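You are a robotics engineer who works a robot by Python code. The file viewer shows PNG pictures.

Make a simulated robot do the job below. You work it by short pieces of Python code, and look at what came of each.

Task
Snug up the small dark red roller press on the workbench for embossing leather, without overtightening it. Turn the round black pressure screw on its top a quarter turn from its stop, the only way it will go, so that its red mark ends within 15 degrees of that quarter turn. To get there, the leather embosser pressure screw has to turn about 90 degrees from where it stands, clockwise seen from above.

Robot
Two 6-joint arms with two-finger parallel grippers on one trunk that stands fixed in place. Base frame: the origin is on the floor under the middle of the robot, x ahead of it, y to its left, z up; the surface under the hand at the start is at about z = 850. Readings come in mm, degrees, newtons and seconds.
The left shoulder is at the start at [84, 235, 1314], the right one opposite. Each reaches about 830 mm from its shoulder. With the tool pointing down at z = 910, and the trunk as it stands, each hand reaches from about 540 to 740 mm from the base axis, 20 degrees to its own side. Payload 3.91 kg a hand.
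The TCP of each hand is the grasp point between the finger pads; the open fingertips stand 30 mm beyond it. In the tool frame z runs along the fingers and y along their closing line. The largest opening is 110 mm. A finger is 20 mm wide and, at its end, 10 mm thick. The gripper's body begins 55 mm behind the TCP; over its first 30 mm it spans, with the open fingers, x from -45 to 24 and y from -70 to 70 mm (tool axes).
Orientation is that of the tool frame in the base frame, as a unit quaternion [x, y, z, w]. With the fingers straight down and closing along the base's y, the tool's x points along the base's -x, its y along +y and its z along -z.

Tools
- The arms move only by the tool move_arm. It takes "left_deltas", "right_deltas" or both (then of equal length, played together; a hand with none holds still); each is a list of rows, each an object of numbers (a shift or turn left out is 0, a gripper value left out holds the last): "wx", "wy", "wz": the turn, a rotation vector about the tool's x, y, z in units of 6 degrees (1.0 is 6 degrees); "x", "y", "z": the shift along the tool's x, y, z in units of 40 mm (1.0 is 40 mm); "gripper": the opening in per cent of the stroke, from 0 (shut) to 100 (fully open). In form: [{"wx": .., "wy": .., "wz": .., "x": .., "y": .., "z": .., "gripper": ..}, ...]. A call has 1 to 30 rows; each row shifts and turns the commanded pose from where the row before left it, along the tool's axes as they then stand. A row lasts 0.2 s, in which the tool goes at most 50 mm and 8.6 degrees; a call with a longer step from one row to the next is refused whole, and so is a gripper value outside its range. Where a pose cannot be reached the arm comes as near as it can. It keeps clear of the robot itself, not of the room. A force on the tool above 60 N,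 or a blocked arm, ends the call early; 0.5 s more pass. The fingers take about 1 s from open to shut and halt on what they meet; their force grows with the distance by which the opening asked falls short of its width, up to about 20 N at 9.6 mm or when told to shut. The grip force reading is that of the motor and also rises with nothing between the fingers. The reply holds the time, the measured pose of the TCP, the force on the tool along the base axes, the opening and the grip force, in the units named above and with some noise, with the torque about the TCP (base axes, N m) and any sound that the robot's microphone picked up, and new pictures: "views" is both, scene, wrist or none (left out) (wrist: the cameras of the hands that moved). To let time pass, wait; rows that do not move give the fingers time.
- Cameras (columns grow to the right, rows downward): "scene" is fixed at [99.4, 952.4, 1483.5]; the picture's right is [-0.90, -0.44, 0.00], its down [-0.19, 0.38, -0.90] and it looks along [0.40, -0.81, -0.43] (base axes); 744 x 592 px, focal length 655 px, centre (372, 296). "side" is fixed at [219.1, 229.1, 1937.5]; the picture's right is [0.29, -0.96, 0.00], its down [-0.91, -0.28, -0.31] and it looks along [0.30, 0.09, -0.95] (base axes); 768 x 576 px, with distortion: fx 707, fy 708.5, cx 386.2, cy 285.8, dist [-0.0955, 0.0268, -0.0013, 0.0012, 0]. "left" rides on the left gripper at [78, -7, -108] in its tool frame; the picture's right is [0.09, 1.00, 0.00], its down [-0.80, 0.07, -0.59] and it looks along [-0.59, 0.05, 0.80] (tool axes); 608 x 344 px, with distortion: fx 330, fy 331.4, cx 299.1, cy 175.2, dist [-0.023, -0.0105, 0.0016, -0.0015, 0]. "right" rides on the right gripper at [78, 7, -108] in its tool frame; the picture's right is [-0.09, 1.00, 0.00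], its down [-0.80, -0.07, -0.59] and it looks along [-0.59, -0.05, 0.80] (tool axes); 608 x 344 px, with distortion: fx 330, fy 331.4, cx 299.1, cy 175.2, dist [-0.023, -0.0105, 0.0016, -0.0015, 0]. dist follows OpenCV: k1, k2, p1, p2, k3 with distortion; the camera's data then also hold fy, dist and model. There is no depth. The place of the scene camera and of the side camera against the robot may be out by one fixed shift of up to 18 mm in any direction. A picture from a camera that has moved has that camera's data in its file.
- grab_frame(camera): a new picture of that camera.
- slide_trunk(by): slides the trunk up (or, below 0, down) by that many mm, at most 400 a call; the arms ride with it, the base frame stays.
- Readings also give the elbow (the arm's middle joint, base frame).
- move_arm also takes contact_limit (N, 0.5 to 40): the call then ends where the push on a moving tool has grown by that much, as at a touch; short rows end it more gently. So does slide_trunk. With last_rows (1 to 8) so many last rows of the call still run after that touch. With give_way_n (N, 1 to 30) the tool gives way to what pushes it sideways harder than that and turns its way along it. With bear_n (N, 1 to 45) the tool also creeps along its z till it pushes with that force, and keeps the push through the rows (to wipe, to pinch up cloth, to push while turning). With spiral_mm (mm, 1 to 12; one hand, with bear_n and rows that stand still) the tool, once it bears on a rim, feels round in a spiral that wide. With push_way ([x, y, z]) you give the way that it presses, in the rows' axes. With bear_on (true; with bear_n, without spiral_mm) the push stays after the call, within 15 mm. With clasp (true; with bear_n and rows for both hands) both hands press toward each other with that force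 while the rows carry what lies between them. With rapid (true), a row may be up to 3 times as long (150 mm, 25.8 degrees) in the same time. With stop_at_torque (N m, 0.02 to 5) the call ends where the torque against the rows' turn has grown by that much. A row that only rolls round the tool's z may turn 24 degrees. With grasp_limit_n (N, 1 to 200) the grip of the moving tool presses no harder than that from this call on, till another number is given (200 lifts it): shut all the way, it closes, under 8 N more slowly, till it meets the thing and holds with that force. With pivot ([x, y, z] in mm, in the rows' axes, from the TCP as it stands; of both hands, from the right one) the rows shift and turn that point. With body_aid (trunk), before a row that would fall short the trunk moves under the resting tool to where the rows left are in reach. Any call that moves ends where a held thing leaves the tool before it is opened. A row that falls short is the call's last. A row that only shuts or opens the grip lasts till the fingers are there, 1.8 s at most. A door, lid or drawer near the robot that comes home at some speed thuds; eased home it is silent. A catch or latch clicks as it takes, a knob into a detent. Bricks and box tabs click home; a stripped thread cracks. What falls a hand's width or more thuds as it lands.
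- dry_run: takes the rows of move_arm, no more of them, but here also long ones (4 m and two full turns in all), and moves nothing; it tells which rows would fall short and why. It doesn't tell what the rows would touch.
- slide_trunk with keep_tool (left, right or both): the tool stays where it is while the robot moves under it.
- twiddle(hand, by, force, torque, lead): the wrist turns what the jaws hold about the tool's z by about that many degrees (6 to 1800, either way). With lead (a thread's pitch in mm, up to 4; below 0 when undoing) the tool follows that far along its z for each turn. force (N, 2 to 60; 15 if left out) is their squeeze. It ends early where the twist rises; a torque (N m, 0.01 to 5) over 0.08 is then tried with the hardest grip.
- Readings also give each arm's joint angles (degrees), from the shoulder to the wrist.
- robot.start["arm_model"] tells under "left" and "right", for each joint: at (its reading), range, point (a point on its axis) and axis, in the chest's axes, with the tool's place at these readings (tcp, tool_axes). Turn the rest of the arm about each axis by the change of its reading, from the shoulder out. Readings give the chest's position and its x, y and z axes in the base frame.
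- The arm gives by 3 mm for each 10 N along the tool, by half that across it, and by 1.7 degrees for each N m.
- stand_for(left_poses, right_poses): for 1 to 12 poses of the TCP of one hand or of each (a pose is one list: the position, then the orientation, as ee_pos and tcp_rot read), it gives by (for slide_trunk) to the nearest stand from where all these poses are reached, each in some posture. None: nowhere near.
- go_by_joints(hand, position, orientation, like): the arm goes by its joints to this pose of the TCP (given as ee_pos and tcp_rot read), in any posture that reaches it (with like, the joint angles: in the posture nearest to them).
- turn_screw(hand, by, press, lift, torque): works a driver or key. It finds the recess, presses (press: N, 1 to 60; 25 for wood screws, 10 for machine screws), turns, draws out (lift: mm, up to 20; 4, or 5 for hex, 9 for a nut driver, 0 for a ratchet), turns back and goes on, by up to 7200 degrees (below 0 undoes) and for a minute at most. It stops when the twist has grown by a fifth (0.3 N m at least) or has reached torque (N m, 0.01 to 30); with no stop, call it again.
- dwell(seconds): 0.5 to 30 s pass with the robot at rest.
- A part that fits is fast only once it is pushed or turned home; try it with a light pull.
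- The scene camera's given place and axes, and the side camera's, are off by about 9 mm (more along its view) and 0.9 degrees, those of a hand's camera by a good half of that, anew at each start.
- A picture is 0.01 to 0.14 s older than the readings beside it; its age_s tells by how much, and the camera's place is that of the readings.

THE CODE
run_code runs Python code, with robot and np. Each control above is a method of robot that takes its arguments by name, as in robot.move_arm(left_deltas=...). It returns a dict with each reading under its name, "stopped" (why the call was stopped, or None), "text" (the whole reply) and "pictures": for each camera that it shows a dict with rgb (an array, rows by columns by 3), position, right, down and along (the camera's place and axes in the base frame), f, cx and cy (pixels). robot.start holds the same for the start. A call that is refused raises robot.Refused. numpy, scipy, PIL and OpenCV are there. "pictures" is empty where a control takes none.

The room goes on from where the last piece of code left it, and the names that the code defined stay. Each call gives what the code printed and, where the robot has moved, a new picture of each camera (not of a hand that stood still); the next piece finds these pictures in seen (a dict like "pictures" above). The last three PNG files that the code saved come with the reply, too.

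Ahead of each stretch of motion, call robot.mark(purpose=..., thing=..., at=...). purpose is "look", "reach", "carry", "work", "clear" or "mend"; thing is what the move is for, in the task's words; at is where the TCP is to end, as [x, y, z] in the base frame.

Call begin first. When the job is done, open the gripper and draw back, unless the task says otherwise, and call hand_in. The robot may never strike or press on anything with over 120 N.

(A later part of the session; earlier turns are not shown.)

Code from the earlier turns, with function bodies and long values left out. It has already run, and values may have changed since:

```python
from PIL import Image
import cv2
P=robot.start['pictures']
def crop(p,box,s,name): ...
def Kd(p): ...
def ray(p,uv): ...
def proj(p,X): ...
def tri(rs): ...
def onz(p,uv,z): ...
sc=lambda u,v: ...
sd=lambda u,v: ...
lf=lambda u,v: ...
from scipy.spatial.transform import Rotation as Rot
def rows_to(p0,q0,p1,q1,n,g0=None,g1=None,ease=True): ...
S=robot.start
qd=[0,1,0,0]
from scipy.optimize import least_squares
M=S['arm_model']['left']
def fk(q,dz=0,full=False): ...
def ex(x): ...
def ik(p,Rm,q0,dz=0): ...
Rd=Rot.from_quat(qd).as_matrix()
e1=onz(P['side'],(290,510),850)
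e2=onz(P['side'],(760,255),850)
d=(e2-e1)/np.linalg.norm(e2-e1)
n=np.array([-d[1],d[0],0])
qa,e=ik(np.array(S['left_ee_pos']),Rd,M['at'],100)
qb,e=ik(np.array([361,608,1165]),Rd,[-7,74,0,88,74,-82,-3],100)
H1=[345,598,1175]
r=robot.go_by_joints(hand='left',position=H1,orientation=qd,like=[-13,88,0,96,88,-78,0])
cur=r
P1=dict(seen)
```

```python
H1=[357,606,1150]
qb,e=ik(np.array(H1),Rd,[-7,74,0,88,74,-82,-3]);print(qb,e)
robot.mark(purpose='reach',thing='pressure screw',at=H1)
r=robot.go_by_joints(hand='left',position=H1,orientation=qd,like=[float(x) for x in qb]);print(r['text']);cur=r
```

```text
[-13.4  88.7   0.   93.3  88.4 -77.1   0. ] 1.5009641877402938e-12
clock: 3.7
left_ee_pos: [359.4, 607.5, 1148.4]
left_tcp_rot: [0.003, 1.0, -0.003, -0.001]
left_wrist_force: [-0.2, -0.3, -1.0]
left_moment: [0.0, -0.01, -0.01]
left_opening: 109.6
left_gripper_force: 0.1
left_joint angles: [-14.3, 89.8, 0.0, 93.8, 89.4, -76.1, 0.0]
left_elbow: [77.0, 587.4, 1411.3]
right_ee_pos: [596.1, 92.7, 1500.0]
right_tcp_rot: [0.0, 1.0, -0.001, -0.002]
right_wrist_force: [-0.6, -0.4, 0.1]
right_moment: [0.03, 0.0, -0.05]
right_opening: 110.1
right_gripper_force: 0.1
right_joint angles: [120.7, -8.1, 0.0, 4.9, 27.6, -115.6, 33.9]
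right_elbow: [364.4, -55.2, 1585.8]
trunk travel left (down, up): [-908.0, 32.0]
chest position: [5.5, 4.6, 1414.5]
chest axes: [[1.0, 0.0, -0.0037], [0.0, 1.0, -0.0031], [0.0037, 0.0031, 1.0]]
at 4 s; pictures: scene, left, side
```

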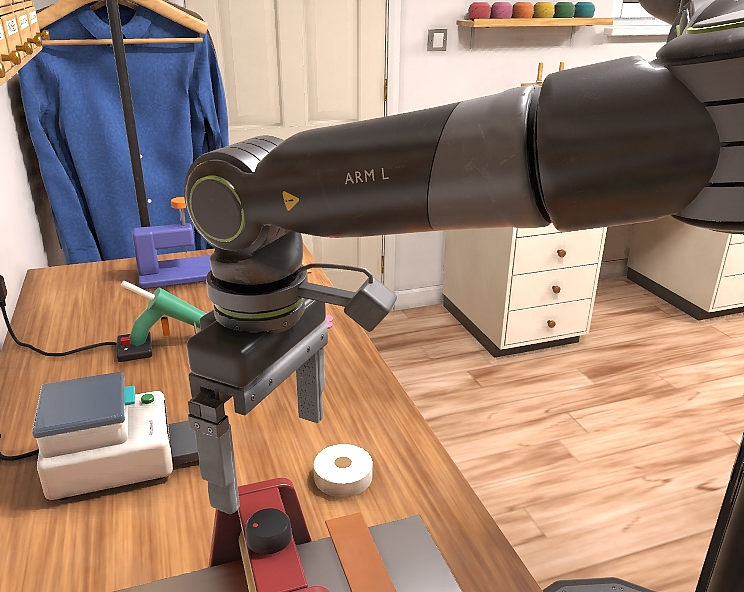

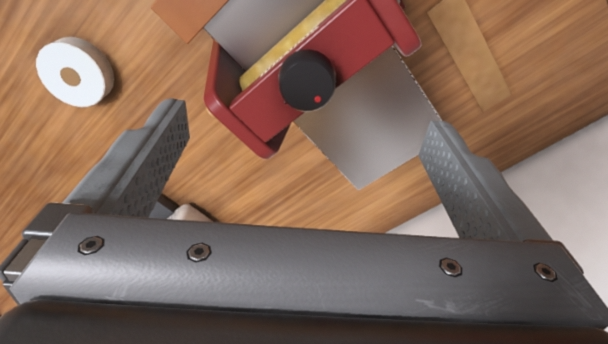

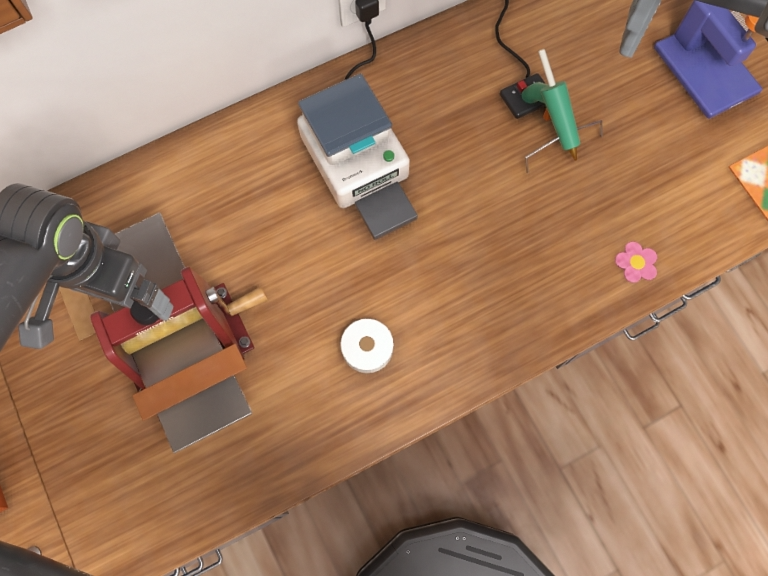

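```python
P2=dict(seen)
print({a:b for a,b in P2['left'].items() if a!='rgb'})
crop(P2['left'],(150,20,470,180),5,'a.png')
crop(P2['scene'],(185,385,345,565),6,'b.png')
crop(P2['left'],(265,38,350,123),11,'c.png')
def tool2w(r,x): return np.array(r['left_ee_pos'])+Rot.from_quat(r['left_tcp_rot']).apply(x)
tips=np.array([[sx*10,sy*yy,30] for sy in(-1,1) for yy in (54.8,64.8) for sx in (1,-1)])
for t in tips: print(t,proj(P2['left'],tool2w(cur,t)),proj(P2['scene'],tool2w(cur,t)),proj(P2['side'],tool2w(cur,t)))
def reddot(p,uv,w=5):
    u,v=int(round(uv[0])),int(round(uv[1]));a=p['rgb'][v-w:v+w+1,u-w:u+w+1].astype(float)
    m=np.clip(a[...,0]-(a[...,1]+a[...,2])/2,0,None);m=np.clip(m-0.4*m.max(),0,None)
    yy,xx=np.mgrid[v-w:v+w+1,u-w:u+w+1];return (m*xx).sum()/m.sum(),(m*yy).sum()/m.sum()
d2=reddot(P2['left'],(317.5,99));d0=reddot(P['left'],lf(533,188),3);ds=reddot(P['scene'],sc(386,385),4)
print(d0,d2,ds)
print(tri([ray(P['left'],d0),ray(P2['left'],d2)]),tri([ray(P['scene'],ds),ray(P2['left'],d2)]))
```

```text
{'position': array([ 282. ,  599.5, 1257.7]), 'right': array([-0.1,  1. , -0. ]), 'down': array([0.8, 0.1, 0.6]), 'along': array([ 0.6,  0. , -0.8]), 'f': 330.0, 'cx': 299.1, 'cy': 175.2, 'fy': 331.4, 'dist': array([-0., -0.,  0., -0.,  0.]), 'model': 'radial', 'age_s': 0.043}
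[ 10.  -54.8  30. ] [[185.6 105.4]] [[316.2 442.3]] [[161.4 326.7]]
[-10.  -54.8  30. ] [[190.2 143.2]] [[297.  436.2]] [[167.7 311.5]]
[ 10.  -64.8  30. ] [[163.4 103.7]] [[321.9 436. ]] [[168.9 329.1]]
[-10.  -64.8  30. ] [[169.5 141.7]] [[302.9 430. ]] [[175.2 313.8]]
[10.  54.8 30. ] [[420.8 124.5]] [[241.4 525.5]] [[ 81.3 301. ]]
[-10.   54.8  30. ] [[408.9 159.6]] [[220.  516.9]] [[ 87.9 286.3]]
[10.  64.8 30. ] [[441.1 126.2]] [[233.2 534.6]] [[ 74.1 298.7]]
[-10.   64.8  30. ] [[427.9 161.1]] [[211.6 525.7]] [[ 80.8 284. ]]
(np.float64(408.36354166666666), np.float64(30.901041666666668)) (np.float64(317.20119612559324), np.float64(98.69056750958852)) (np.float64(254.8045174059844), np.float64(524.6601466992665))
(array([ 364.1,  616.3, 1062.7]), [np.float64(0.7), np.float64(0.7)]) (array([ 367.7,  617.6, 1068.7]), [np.float64(5.3), np.float64(5.3)])
at 4 s; pictures: a.png, b.png, c.png
```

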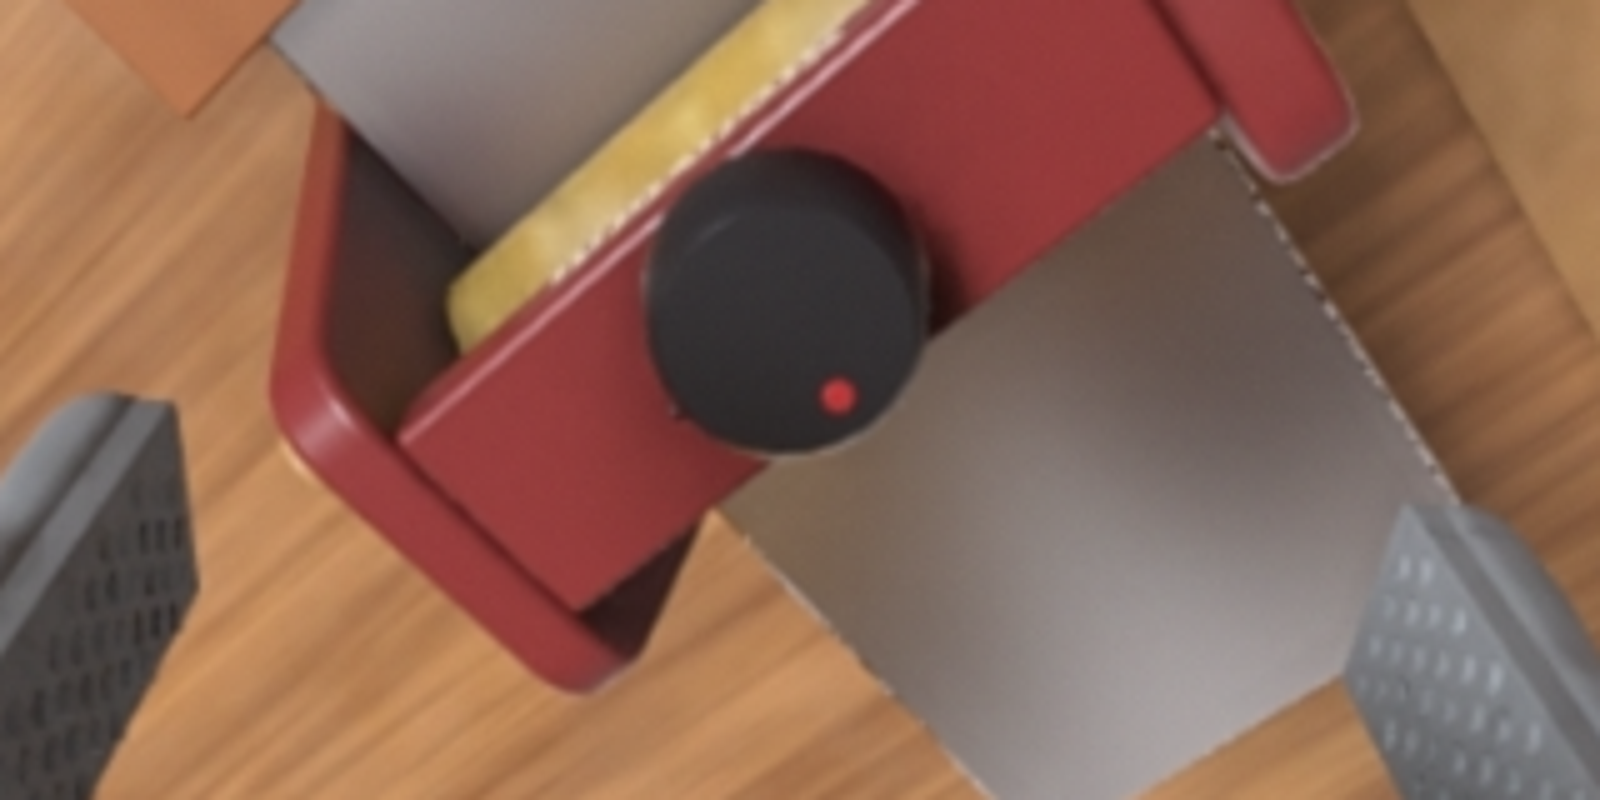

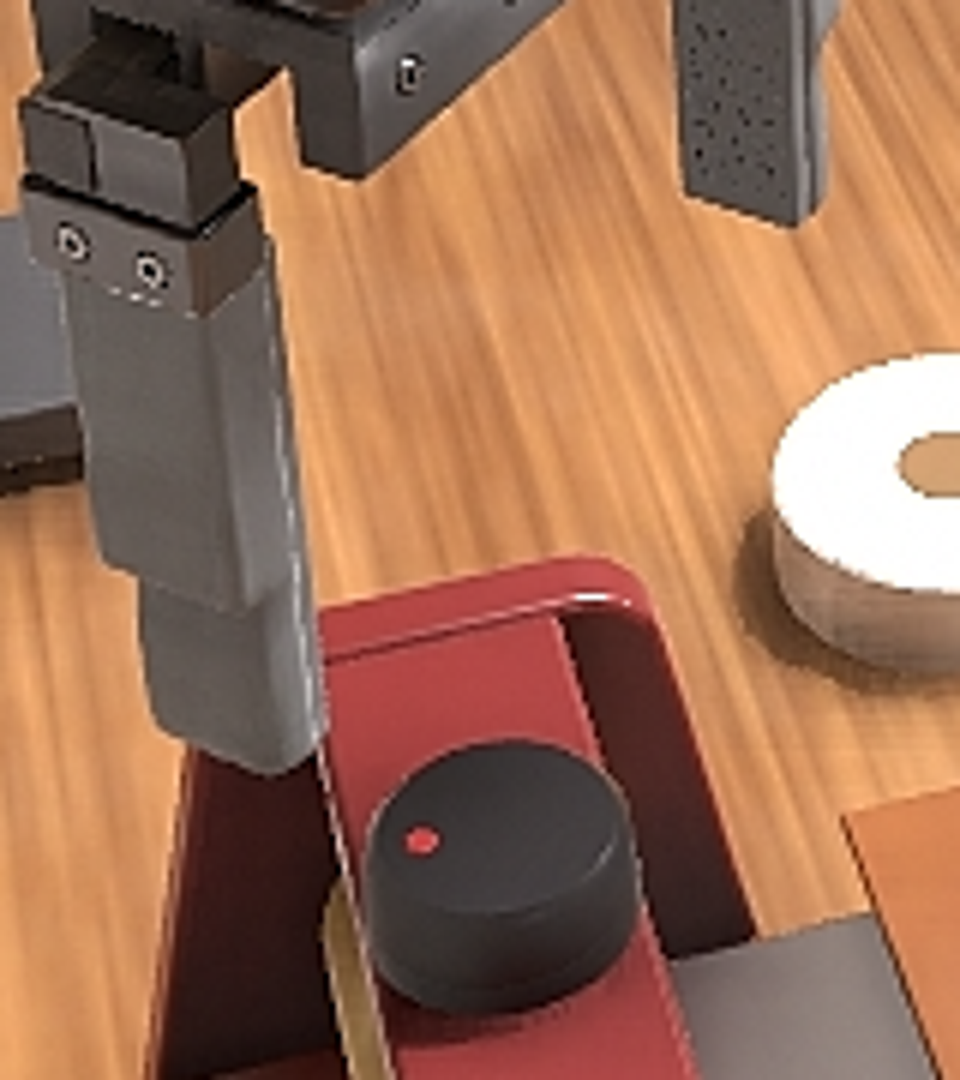

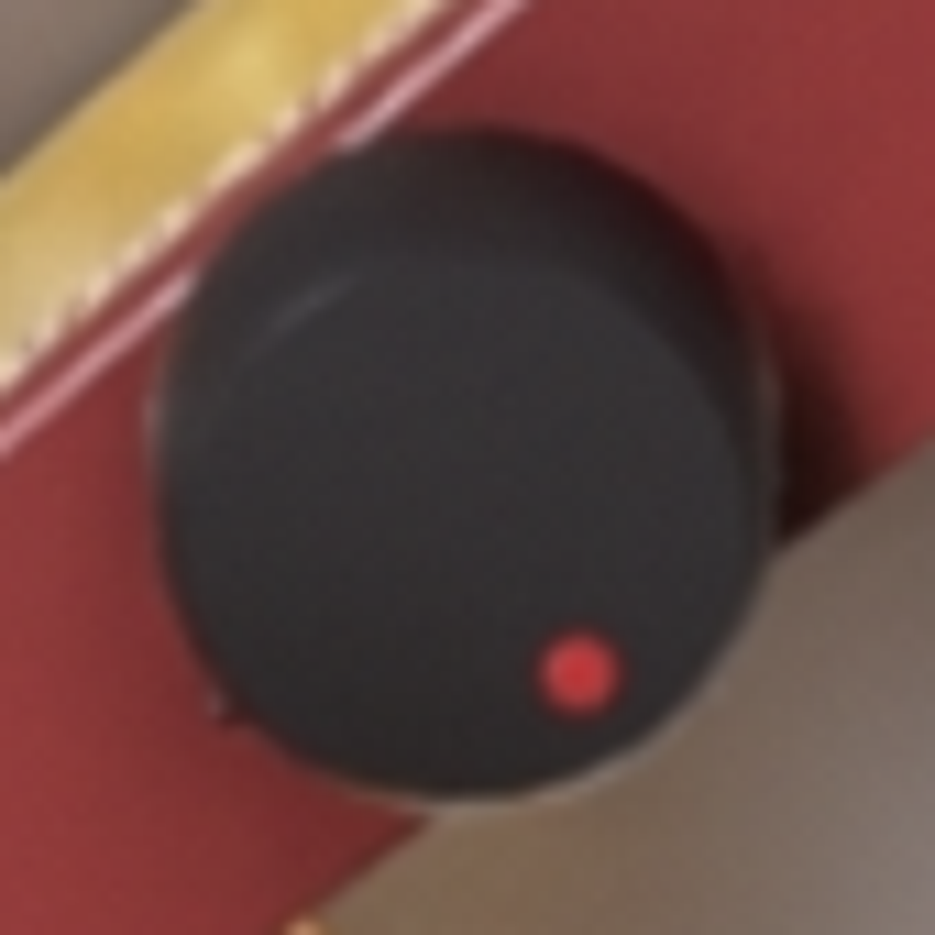

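```python
l2=lambda u,v:(150+u/5-.5,20+v/5-.5)
s2=lambda u,v:(185+u/6-.5,385+v/6-.5)
c2=lambda u,v:(265+u/11-.5,38+v/11-.5)
known=[('left',P2['left'],l2(174,402),tool2w(cur,[10,-54.8,30])),('left',P2['left'],l2(199,588),tool2w(cur,[-10,-54.8,30])),
('left',P2['left'],l2(1404,505),tool2w(cur,[10,54.8,30])),('left',P2['left'],l2(1343,680),tool2w(cur,[-10,54.8,30])),
('scene',P2['scene'],s2(795,229),tool2w(cur,[10,-54.8,30])),('scene',P2['scene'],s2(685,193),tool2w(cur,[-10,-54.8,30])),
('scene',P2['scene'],s2(328,728),tool2w(cur,[10,54.8,30]))]
obs={
'dot':[('scene',P['scene'],ds),('side',P['side'],sd(276,251)),('left',P['left'],d0),('left',P2['left'],d2)],
'top':[('scene',P['scene'],sc(477,368)),('left',P2['left'],c2(462,530))],
'b1':[('scene',P['scene'],sc(543,124)),('side',P['side'],sd(545,268)),('left',P['left'],lf(226,234)),('left',P2['left'],l2(399,438))],
'b2':[('scene',P['scene'],sc(258,186)),('side',P['side'],sd(494,150)),('left',P['left'],lf(316,362)),('left',P2['left'],l2(579,610))],
'b3':[('side',P['side'],sd(87,346)),('left',P['left'],lf(768,24)),('left',P2['left'],l2(1226,116))],
'b4':[('side',P['side'],sd(138,472)),('scene',P['scene'],sc(745,808))],
'strap':[('side',P['side'],sd(752,468)),('scene',P['scene'],sc(878,356)),('left',P2['left'],l2(190,117))],
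'tape':[('scene',P['scene'],(343,462)),('side',P['side'],(367,344)),('left',P['left'],(220.5,33)),('left',P2['left'],(70,76)),('left',P1['left'],(229.5,21))],
'plate':[('side',P1['side'],(88.5,247.5)),('left',P['left'],lf(900,412))],
'plate2':[('side',P2['side'],(160,213)),('left',P['left'],lf(535,655)),('left',P2['left'],(358,190))],
'flower':[('scene',P['scene'],(316,321)),('side',P['side'],(637,262)),('left',P['left'],(66,135)),('left',P1['left'],(88,116)),('right',P['right'],(235,57)),('right',P1['right'],(241.5,43.5))],
'btn':[('scene',P['scene'],(148,397)),('side',P['side'],(388,155.5)),('left',P['left'],(248,177)),('left',P1['left'],(253,153)),('right',P['right'],(470,60.5)),('right',P1['right'],(450,45.5))]}
cams=['scene','side','left','right'];names=list(obs)
def adj(p,c):
    R=np.array([p['right'],p['down'],p['along']]);q=dict(p)
    q['position']=p['position']+R.T@c[:3];R2=Rot.from_rotvec(np.radians(c[3:])).as_matrix()@R
    q['right'],q['down'],q['along']=R2;return q
def res(x):
    c={k:x[6*i:6*i+6] for i,k in enumerate(cams)};X=x[24:].reshape(-1,3);o=[]
    for k,p,uv,W in known:o+=list((proj(adj(p,c[k]),W)[0]-uv)/1.0)
    for nme,W in zip(names,X):
        for k,p,uv in obs[nme]:o+=list((proj(adj(p,c[k]),W)[0]-uv)/0.8)
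    for k in cams:
        f=k in('scene','side');o+=list(c[k][:3]/(10 if f else 4))+list(c[k][3:]/(.6 if f else .4))
    return np.array(o)
x0=np.r_[np.zeros(24),np.concatenate([tri([ray(p,uv) for k,p,uv in obs[m]])[0] for m in names])]
B=least_squares(res,x0,loss='soft_l1');CC={k:B.x[6*i:6*i+6] for i,k in enumerate(cams)};XX=dict(zip(names,B.x[24:].reshape(-1,3)))
print(CC);print(B.fun)
sg=np.sqrt(np.diag(np.linalg.inv(B.jac.T@B.jac)))[24:].reshape(-1,3)
for m,s in zip(names,sg):print(m,XX[m],s)
print('bridge mid',(XX['b1']+XX['b3'])/2,(XX['b2']+XX['b4'])/2)
v=XX['dot']-XX['top'];print(np.degrees(np.arctan2(v[1],v[0])));v=XX['b3']-XX['b2'];print(np.degrees(np.arctan2(v[1],v[0]))-90)
```

```text
{'scene': array([-2.5, 14.8, 15.7,  0.5, -0. ,  0.2]), 'side': array([-3.8,  5.1, 21.6,  0.3,  0.1,  0.3]), 'left': array([-0.6, -0.6,  6.5,  0.7,  0.4,  0.2]), 'right': array([ 1. ,  1. ,  0.9,  0.3,  0. , -0.4])}
[ 0.2 -1.1  0.2  1.3  0.2 -0.9 -0.8  0.8 -0.1  0.2 -1.5  0.   0.7 -0.1 -0.1 -0.3  0.9  0.6  0.3  0.2  0.3 -0.1  0.2  0.1  0.   0.1 -0.1 -0.1 -0.1
  0.6 -0.2  0.1  0.1  0.1  0.2  0.3 -0.8 -0.3 -0.3  0.3 -0.3 -0.   0.4 -0.4  0.3 -0.6  0.   0.1 -0.  -0.5  0.3  0.1  0.   0.1 -0.2 -0.1  0.  -0.2
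 -0.1 -0.2  0.  -0.5 -0.5  0.3  0.1 -0.4  0.3 -0.6 -0.1 -0.1 -0.1 -0.1 -0.3  0.  -0.3  0.4 -0.1 -0.2  0.6  0.2  0.3 -0.   0.3  1.6  0.1 -0.1 -0.2
 -0.4  0.5  0.1 -0.2 -0.  -0.4  0.6 -0.2  0.8 -0.1 -0.6  0.5 -0.1 -0.7  0.6 -0.2  1.5  1.6  0.9 -0.   0.3 -0.4  0.5  2.2  0.5  0.2  0.5 -0.2 -0.1
  1.6  1.8  1.   0.6  0.3  0.3  0.2  0.7  0.  -1.1]
dot [ 375.6  616.  1046.9] [0.9 0.6 1.4]
top [ 367.8  608.  1045.8] [0.9 0.6 1.5]
b1 [ 395.6  553.8 1029.4] [1.1 0.7 1.5]
b2 [ 422.7  580.5 1029.2] [1.2 0.7 1.6]
b3 [ 340.2  663.3 1029.1] [1.6 1.9 6.1]
b4 [ 313.   636.9 1028.9] [1.  1.  1.8]
strap [374.6 503.7 952.3] [1.2 1.1 2.2]
tape [445.9 333.8 875.5] [2.  1.9 2.6]
plate [447.8 774.6 936.8] [ 9.1 18.4 33.7]
plate2 [527.3 684.6 951. ] [2.6 1.6 3.7]
flower [707.8 -40.7 850.6] [4.6 4.7 5.8]
btn [729.8 388.8 928.1] [3.4 2.1 3.8]
bridge mid [ 367.9  608.5 1029.3] [ 367.9  608.7 1029. ]
46.08887717975076
44.89972025699484
at 4 s; pictures: none, as the robot has not moved
```

```python
G=[367.8,608.3,1063.5]
robot.mark(purpose='reach',thing='pressure screw',at=G)
ra=rows_to(cur['left_ee_pos'],cur['left_tcp_rot'],[367.8,608.3,1080],qd,5,100,54)
dr=robot.dry_run(left_deltas=ra+[dict(z=16.5/40)]+[dict(wz=1.5)]*10)['text'];print(dr)
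if 'short' not in dr:
    cur=robot.move_arm(left_deltas=ra);print(cur['left_ee_pos'],cur['left_tcp_rot'],cur['left_wrist_force'],cur['stopped'])
    if not cur['stopped']:
        cur=robot.move_arm(left_deltas=rows_to(cur['left_ee_pos'],qd,G,qd,3,ease=False),contact_limit=5);print(cur['text'])
```

```text
every row is in reach
[364.8, 606.5, 1081.5] [-0.003, 1.0, 0.001, 0.0] [0.5, -0.3, -1.3] None
clock: 7.3
left_ee_pos: [367.6, 607.8, 1063.3]
left_tcp_rot: [-0.003, 1.0, 0.001, 0.0]
left_wrist_force: [0.1, 0.2, -0.1]
left_moment: [-0.01, -0.02, 0.01]
left_opening: 59.6
left_gripper_force: 0.1
left_joint angles: [-5.9, 70.5, 0.0, 87.3, 70.6, -83.2, -3.7]
left_elbow: [78.5, 567.7, 1297.9]
right_ee_pos: [597.2, 94.2, 1500.4]
right_tcp_rot: [0.0, 1.0, -0.002, -0.002]
right_wrist_force: [-0.4, 0.1, -0.5]
right_moment: [0.01, -0.02, 0.01]
right_opening: 110.1
right_gripper_force: 0.1
right_joint angles: [120.6, -8.1, 0.0, 5.2, 27.6, -115.8, 34.0]
right_elbow: [363.3, -54.1, 1580.7]
left joints allow a turn about the tool's z of: [160.0, -170.0]
trunk travel left (down, up): [-908.0, 32.0]
chest position: [5.7, 4.9, 1414.5]
chest axes: [[1.0, 0.0, -0.0038], [0.0, 1.0, -0.0033], [0.0038, 0.0033, 1.0]]
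at 7 s; pictures: scene, left, side
```

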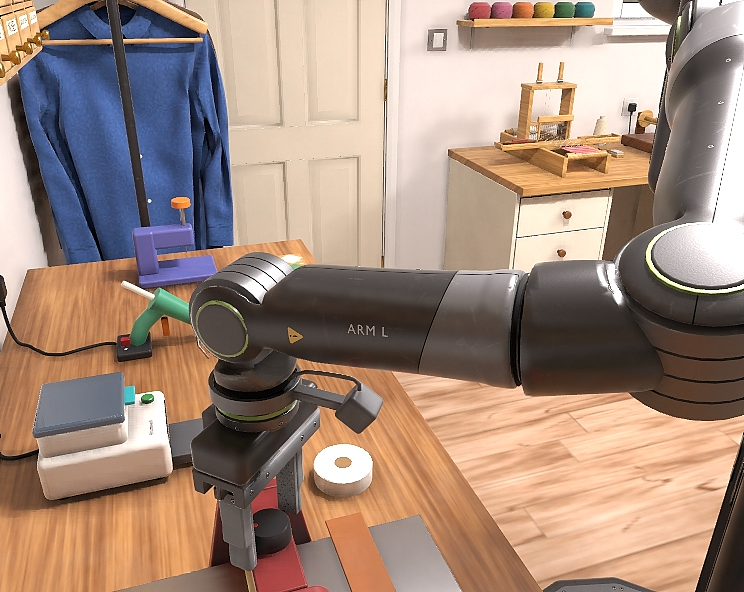

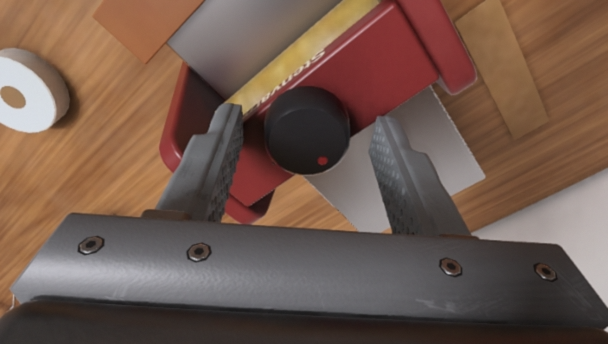

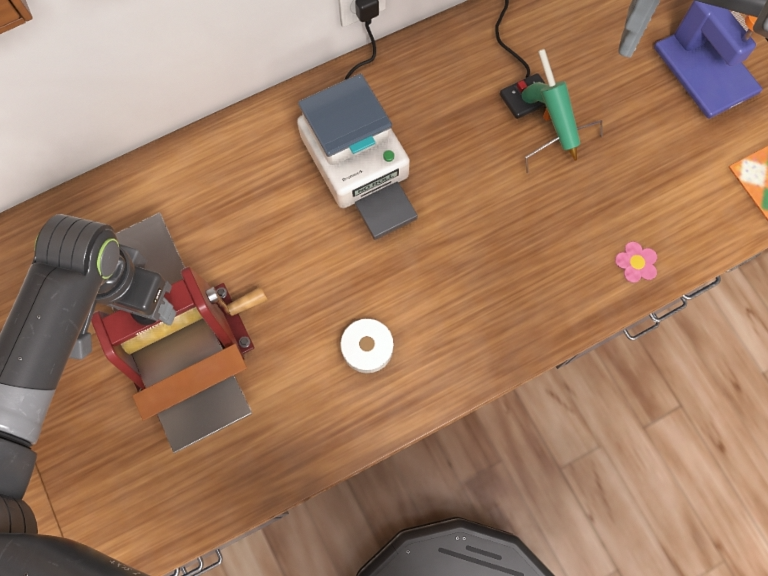

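```python
P3=dict(seen)
def overlay(p,k,box,s,name,extra=()):
    q=adj(p,CC[k]);im=np.array(Image.fromarray(p['rgb']).crop(box).resize(((box[2]-box[0])*s,(box[3]-box[1])*s),Image.BICUBIC))
    im=(255*(im/255.)**0.7).astype(np.uint8)
    th=np.radians(np.arange(0,360,15))
    W=[XX['top']+[16.5*np.cos(t),16.5*np.sin(t),0] for t in th]+[XX['top']]
    for col,Ws in (((0,255,0),W),((0,255,255),extra)):
        for w in Ws:
            u,v=(proj(q,w)[0]+.5-box[:2])*s;cv2.circle(im,(int(u),int(v)),3,col,-1)
    Image.fromarray(im).save(name)
ext=[tool2w(cur,[a,b*29.8,30]) for a in(-10,10) for b in(-1,1)]+[tool2w(cur,[0,0,17.5])]
overlay(P3['left'],'left',(210,60,410,210),6,'a.png',ext);overlay(P3['scene'],'scene',(210,480,320,590),8,'b.png',ext)
d3=reddot(P3['left'],(322.5,161),7);print(d3,proj(adj(P3['left'],CC['left']),XX['dot']),onz(adj(P3['left'],CC['left']),d3,XX['dot'][2]))
```

```text
(np.float64(322.074305920581), np.float64(160.2602857552444)) [[318.3 163. ]] [ 373.9  617.5 1046.9]
at 7 s; pictures: a.png, b.png
```

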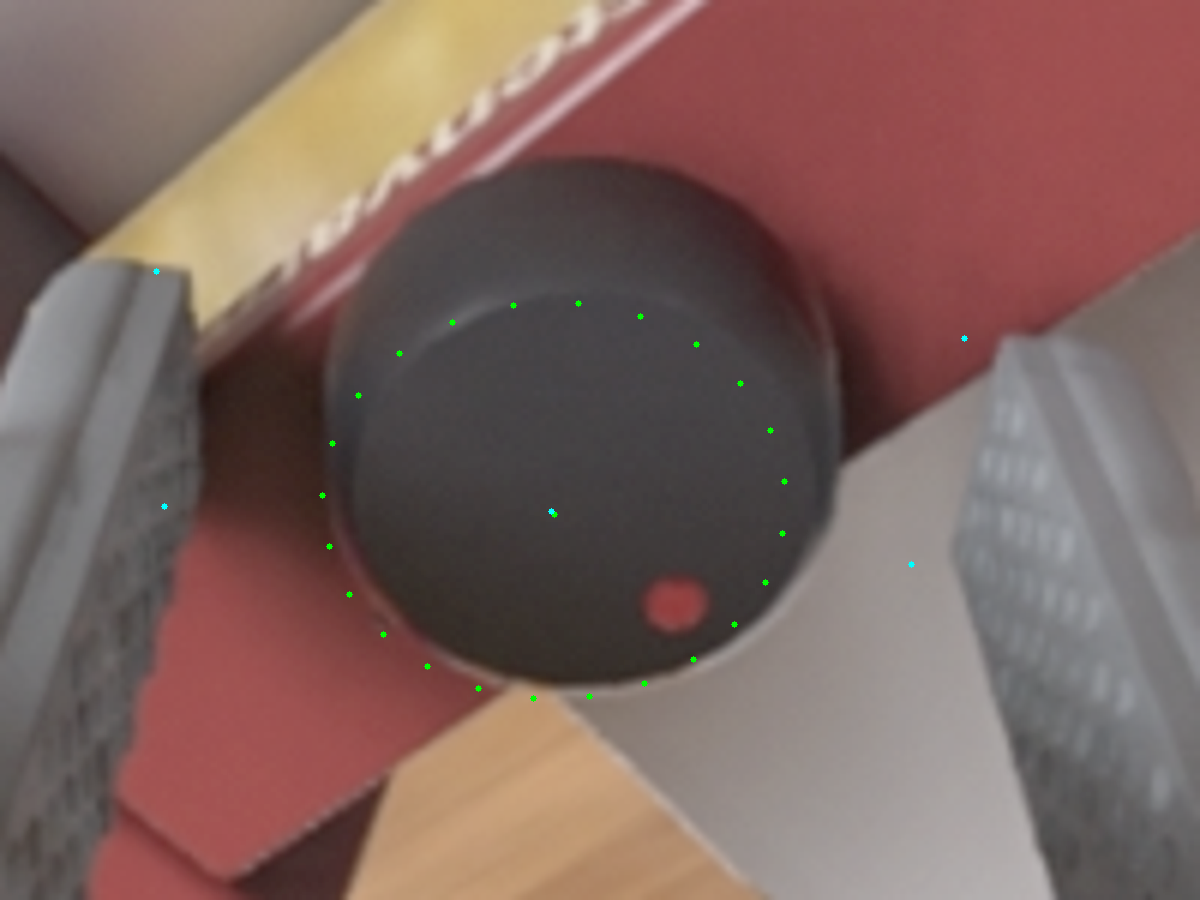

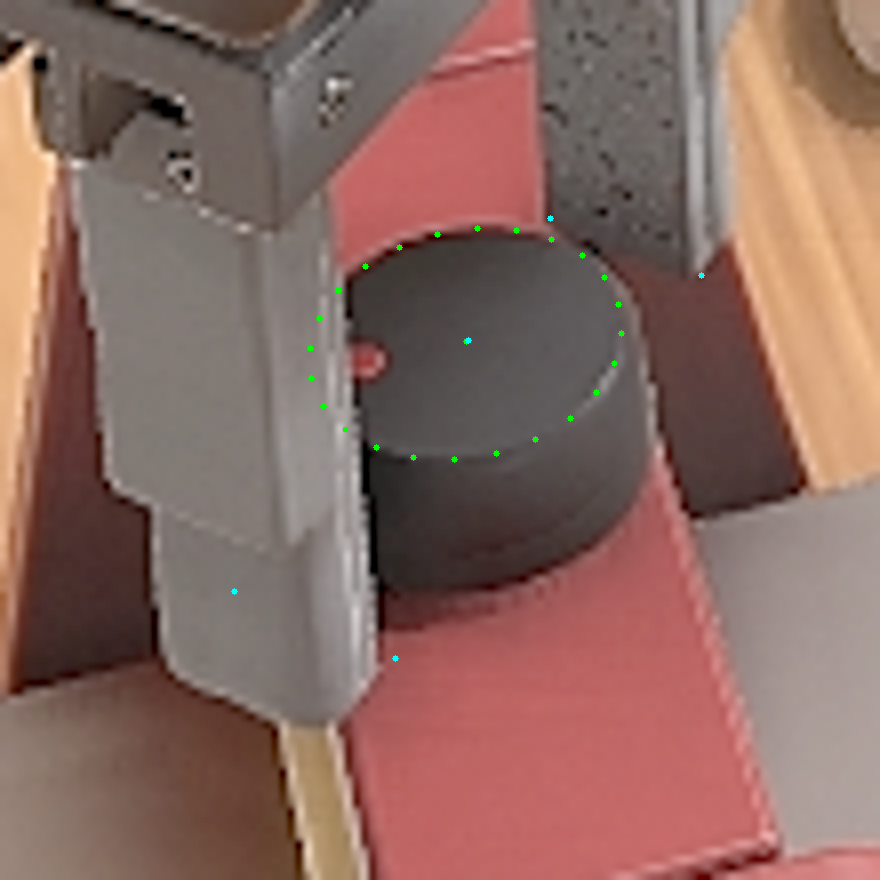

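```python
robot.mark(purpose='work',thing='pressure screw',at=G)
cur=robot.move_arm(left_deltas=[dict(gripper=0)]);print(cur['text'])
```

```text
clock: 8.4
left_ee_pos: [367.6, 607.9, 1063.4]
left_tcp_rot: [-0.003, 1.0, 0.0, 0.001]
left_wrist_force: [-1.9, -3.2, -0.1]
left_mean force: [-0.53, -0.69, 0.35]
left_moment: [-0.06, -0.08, -0.02]
left_opening: 39.6
left_gripper_force: 19.9
left_joint angles: [-6.0, 70.6, 0.0, 87.3, 70.8, -82.9, -3.7]
left_elbow: [76.1, 563.9, 1298.5]
right_ee_pos: [595.4, 93.0, 1501.0]
right_tcp_rot: [0.0, 1.0, -0.001, -0.002]
right_wrist_force: [0.6, 0.6, -0.1]
right_mean force: [0.04, -0.01, -0.2]
right_moment: [0.01, -0.01, -0.01]
right_opening: 110.1
right_gripper_force: 0.1
right_joint angles: [120.6, -8.1, 0.0, 5.2, 27.6, -115.8, 34.1]
right_elbow: [363.3, -54.1, 1580.7]
left joints allow a turn about the tool's z of: [160.0, -170.0]
trunk travel left (down, up): [-908.0, 32.0]
chest position: [4.3, 3.5, 1415.6]
chest axes: [[1.0, 0.0001, -0.0033], [-0.0001, 1.0, -0.0027], [0.0033, 0.0027, 1.0]]
at 8 s; pictures: scene, left, side
```

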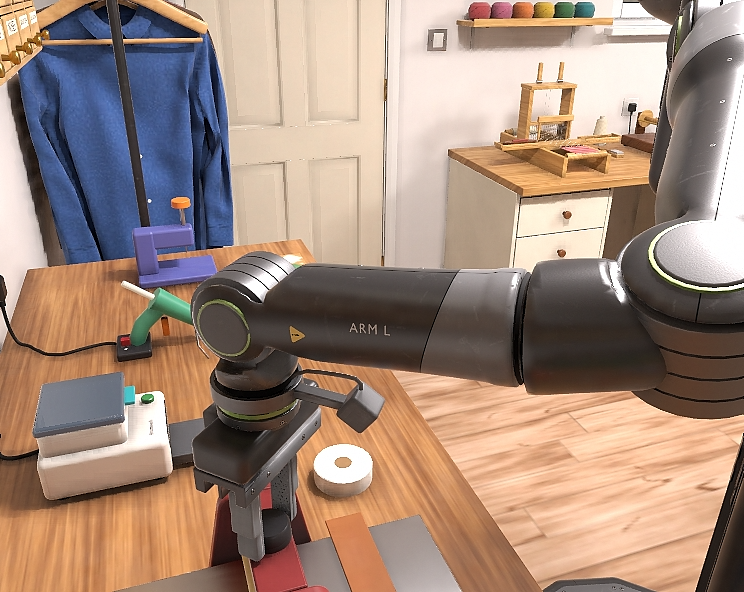

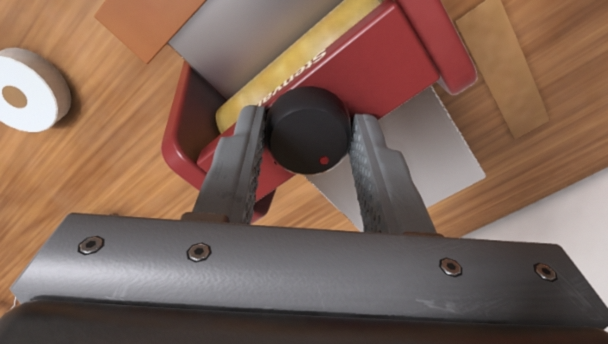

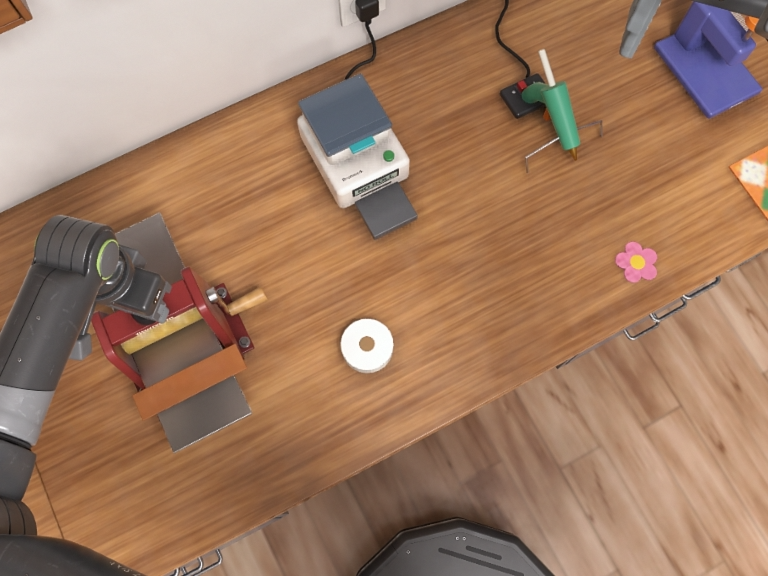

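```python
P4=dict(seen)
robot.mark(purpose='work',thing='pressure screw',at=G)
cur=robot.move_arm(left_deltas=[dict(wz=w) for w in [0.5]+[1.0]*14+[0.5]],stop_at_torque=0.6);print(cur['text'])
print(np.degrees((Rot.from_quat(qd).inv()*Rot.from_quat(cur['left_tcp_rot'])).as_rotvec()))
```

```text
clock: 12.0
left_ee_pos: [367.8, 608.2, 1063.4]
left_tcp_rot: [0.706, 0.708, -0.002, 0.001]
left_wrist_force: [-2.2, -5.6, 0.0]
left_moment: [-0.29, 0.14, 0.03]
left_opening: 39.0
left_gripper_force: 20.1
left_joint angles: [-5.7, 70.5, 0.0, 86.8, 70.9, -83.2, -94.2]
left_elbow: [80.8, 565.8, 1296.3]
right_ee_pos: [595.2, 93.1, 1500.9]
right_tcp_rot: [0.0, 1.0, -0.001, -0.002]
right_wrist_force: [0.3, 0.3, -0.8]
right_moment: [0.0, 0.02, 0.03]
right_opening: 110.1
right_gripper_force: 0.2
right_joint angles: [120.4, -8.2, 0.0, 5.5, 27.6, -115.9, 34.2]
right_elbow: [364.0, -54.0, 1578.3]
left joints allow a turn about the tool's z of: [70.0, -260.0]
trunk travel left (down, up): [-908.0, 32.0]
chest position: [4.3, 3.1, 1415.6]
chest axes: [[1.0, 0.0001, -0.0033], [-0.0001, 1.0, -0.0024], [0.0033, 0.0024, 1.0]]
[ 0.3 -0.1 89.8]
at 12 s; pictures: scene, left, side
```

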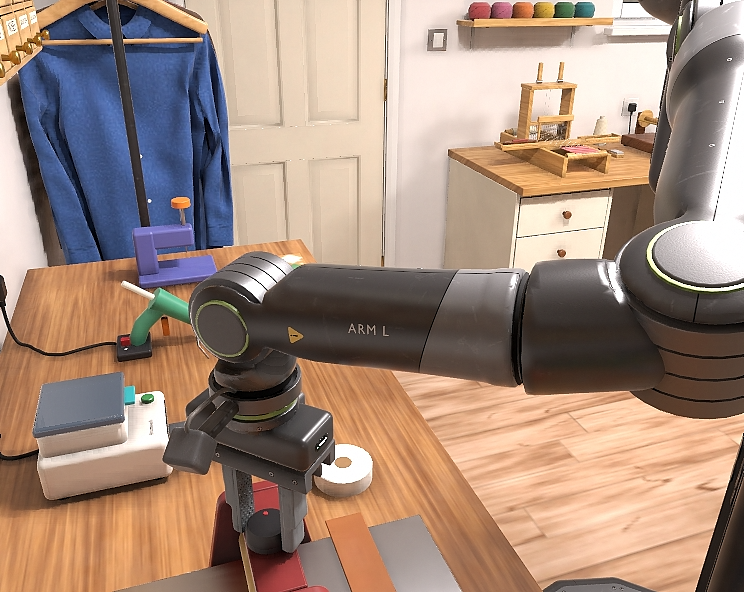

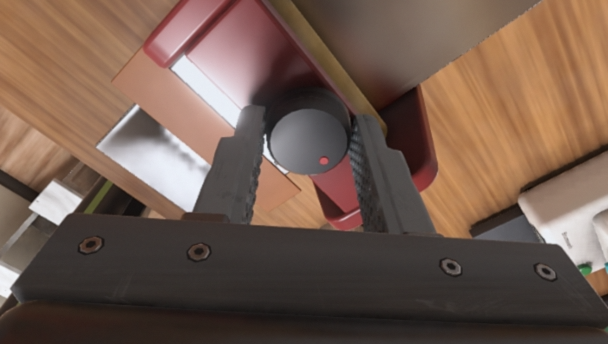

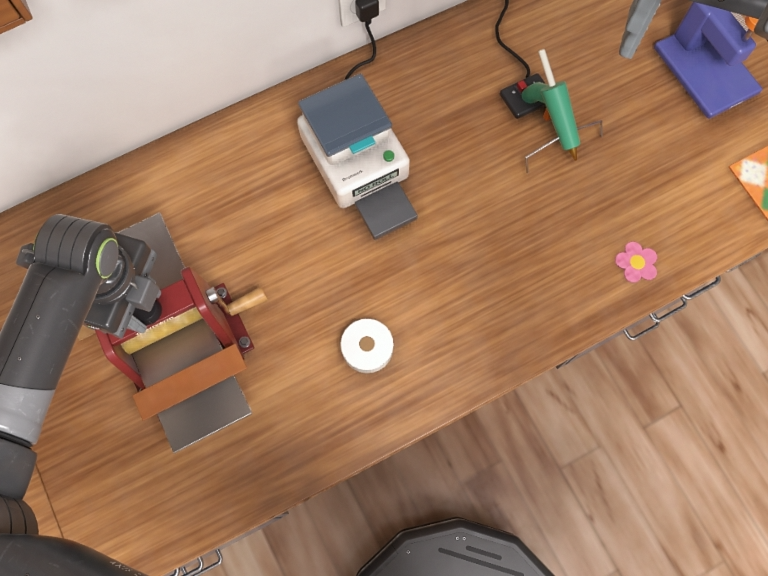

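```python
print(reddot(P4['left'],(324,161),7),reddot(seen['left'],(324,161),7))
q1=[0.70711,0.70711,0,0];U=[372,604,1175]
ru=rows_to(cur['left_ee_pos'],q1,U,q1,6)
dr=robot.dry_run(left_deltas=ru)['text'];print(dr)
if 'short' not in dr:
    robot.mark(purpose='clear',thing='pressure screw',at=U)
    cur=robot.move_arm(left_deltas=[dict(gripper=60)]+ru);print(cur['text'])
```

```text
(np.float64(323.52858146890014), np.float64(160.00913669907465)) (np.float64(323.449918661399), np.float64(160.2521496630258))
every row is in reach
clock: 16.2
left_ee_pos: [373.7, 603.5, 1176.8]
left_tcp_rot: [0.706, 0.708, 0.002, -0.001]
left_wrist_force: [-0.6, -0.7, -0.1]
left_moment: [-0.02, 0.02, 0.02]
left_opening: 66.1
left_gripper_force: 0.0
left_joint angles: [-10.4, 91.2, 0.0, 94.0, 90.2, -79.6, -88.4]
left_elbow: [79.9, 584.3, 1420.5]
right_ee_pos: [596.5, 94.3, 1500.6]
right_tcp_rot: [0.0, 1.0, -0.001, -0.002]
right_wrist_force: [-0.7, 0.2, 0.7]
right_moment: [-0.01, -0.01, 0.0]
right_opening: 110.1
right_gripper_force: 0.0
right_joint angles: [122.2, -8.1, 0.0, 1.7, 27.8, -114.0, 33.1]
right_elbow: [359.1, -48.7, 1591.6]
left joints allow a turn about the tool's z of: [80.0, -260.0]
trunk travel left (down, up): [-910.0, 30.0]
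chest position: [5.2, 5.5, 1416.0]
chest axes: [[1.0, 0.0, -0.0038], [0.0, 1.0, -0.0034], [0.0038, 0.0034, 1.0]]
at 16 s; pictures: scene, left, side
```

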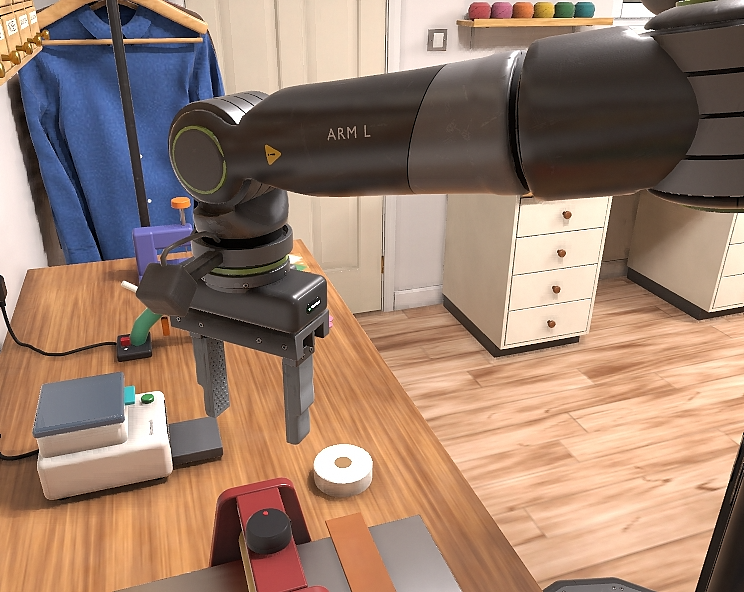

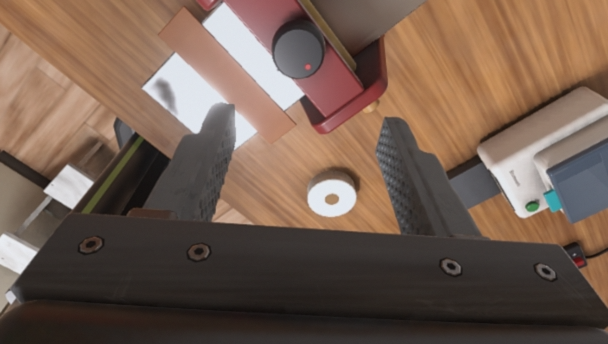

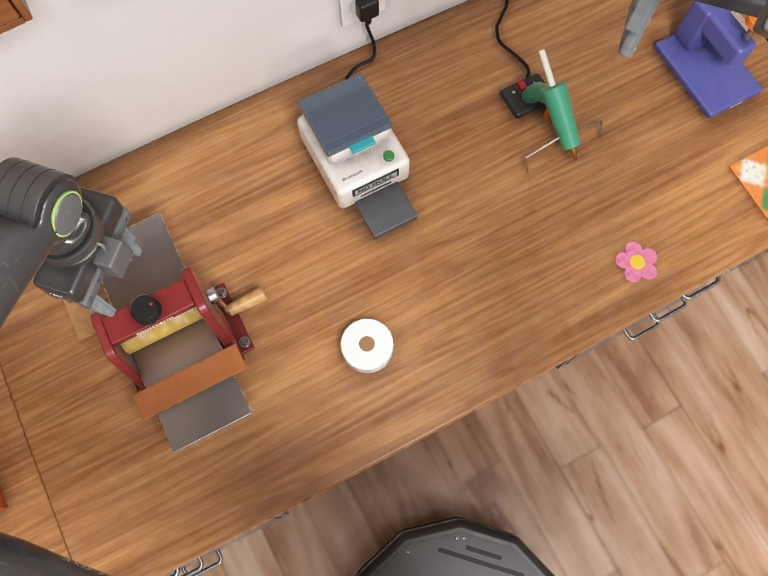

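```python
q=adj(seen['scene'],CC['scene']);de=reddot(seen['scene'],(265.5,512.5),3)
az=lambda uv:(lambda v:(np.degrees(np.arctan2(v[1],v[0])),np.hypot(v[0],v[1])))(onz(q,uv,XX['dot'][2])-XX['top'])
print(az(ds),az(de),'turn cw',az(ds)[0]-az(de)[0])
crop(seen['scene'],(200,470,340,592),6,'a.png')
```

```text
(np.float64(47.71263961468573), np.float64(11.116497348360278)) (np.float64(-43.17916933524905), np.float64(10.450726810357779)) turn cw 90.89180894993478
at 16 s; pictures: a.png
```

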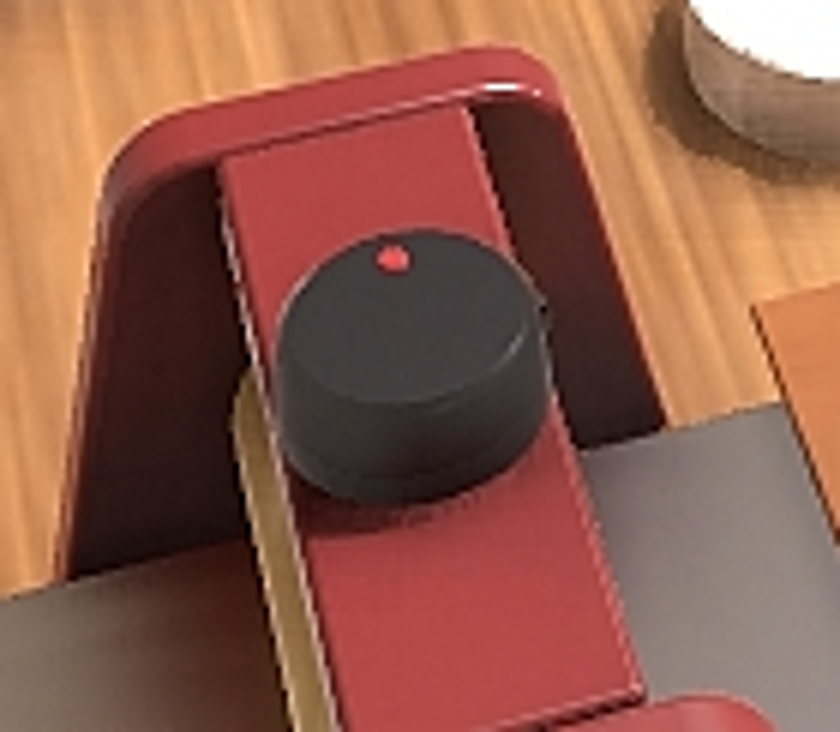

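Request:
hand_in()

```text
Handed in.
```

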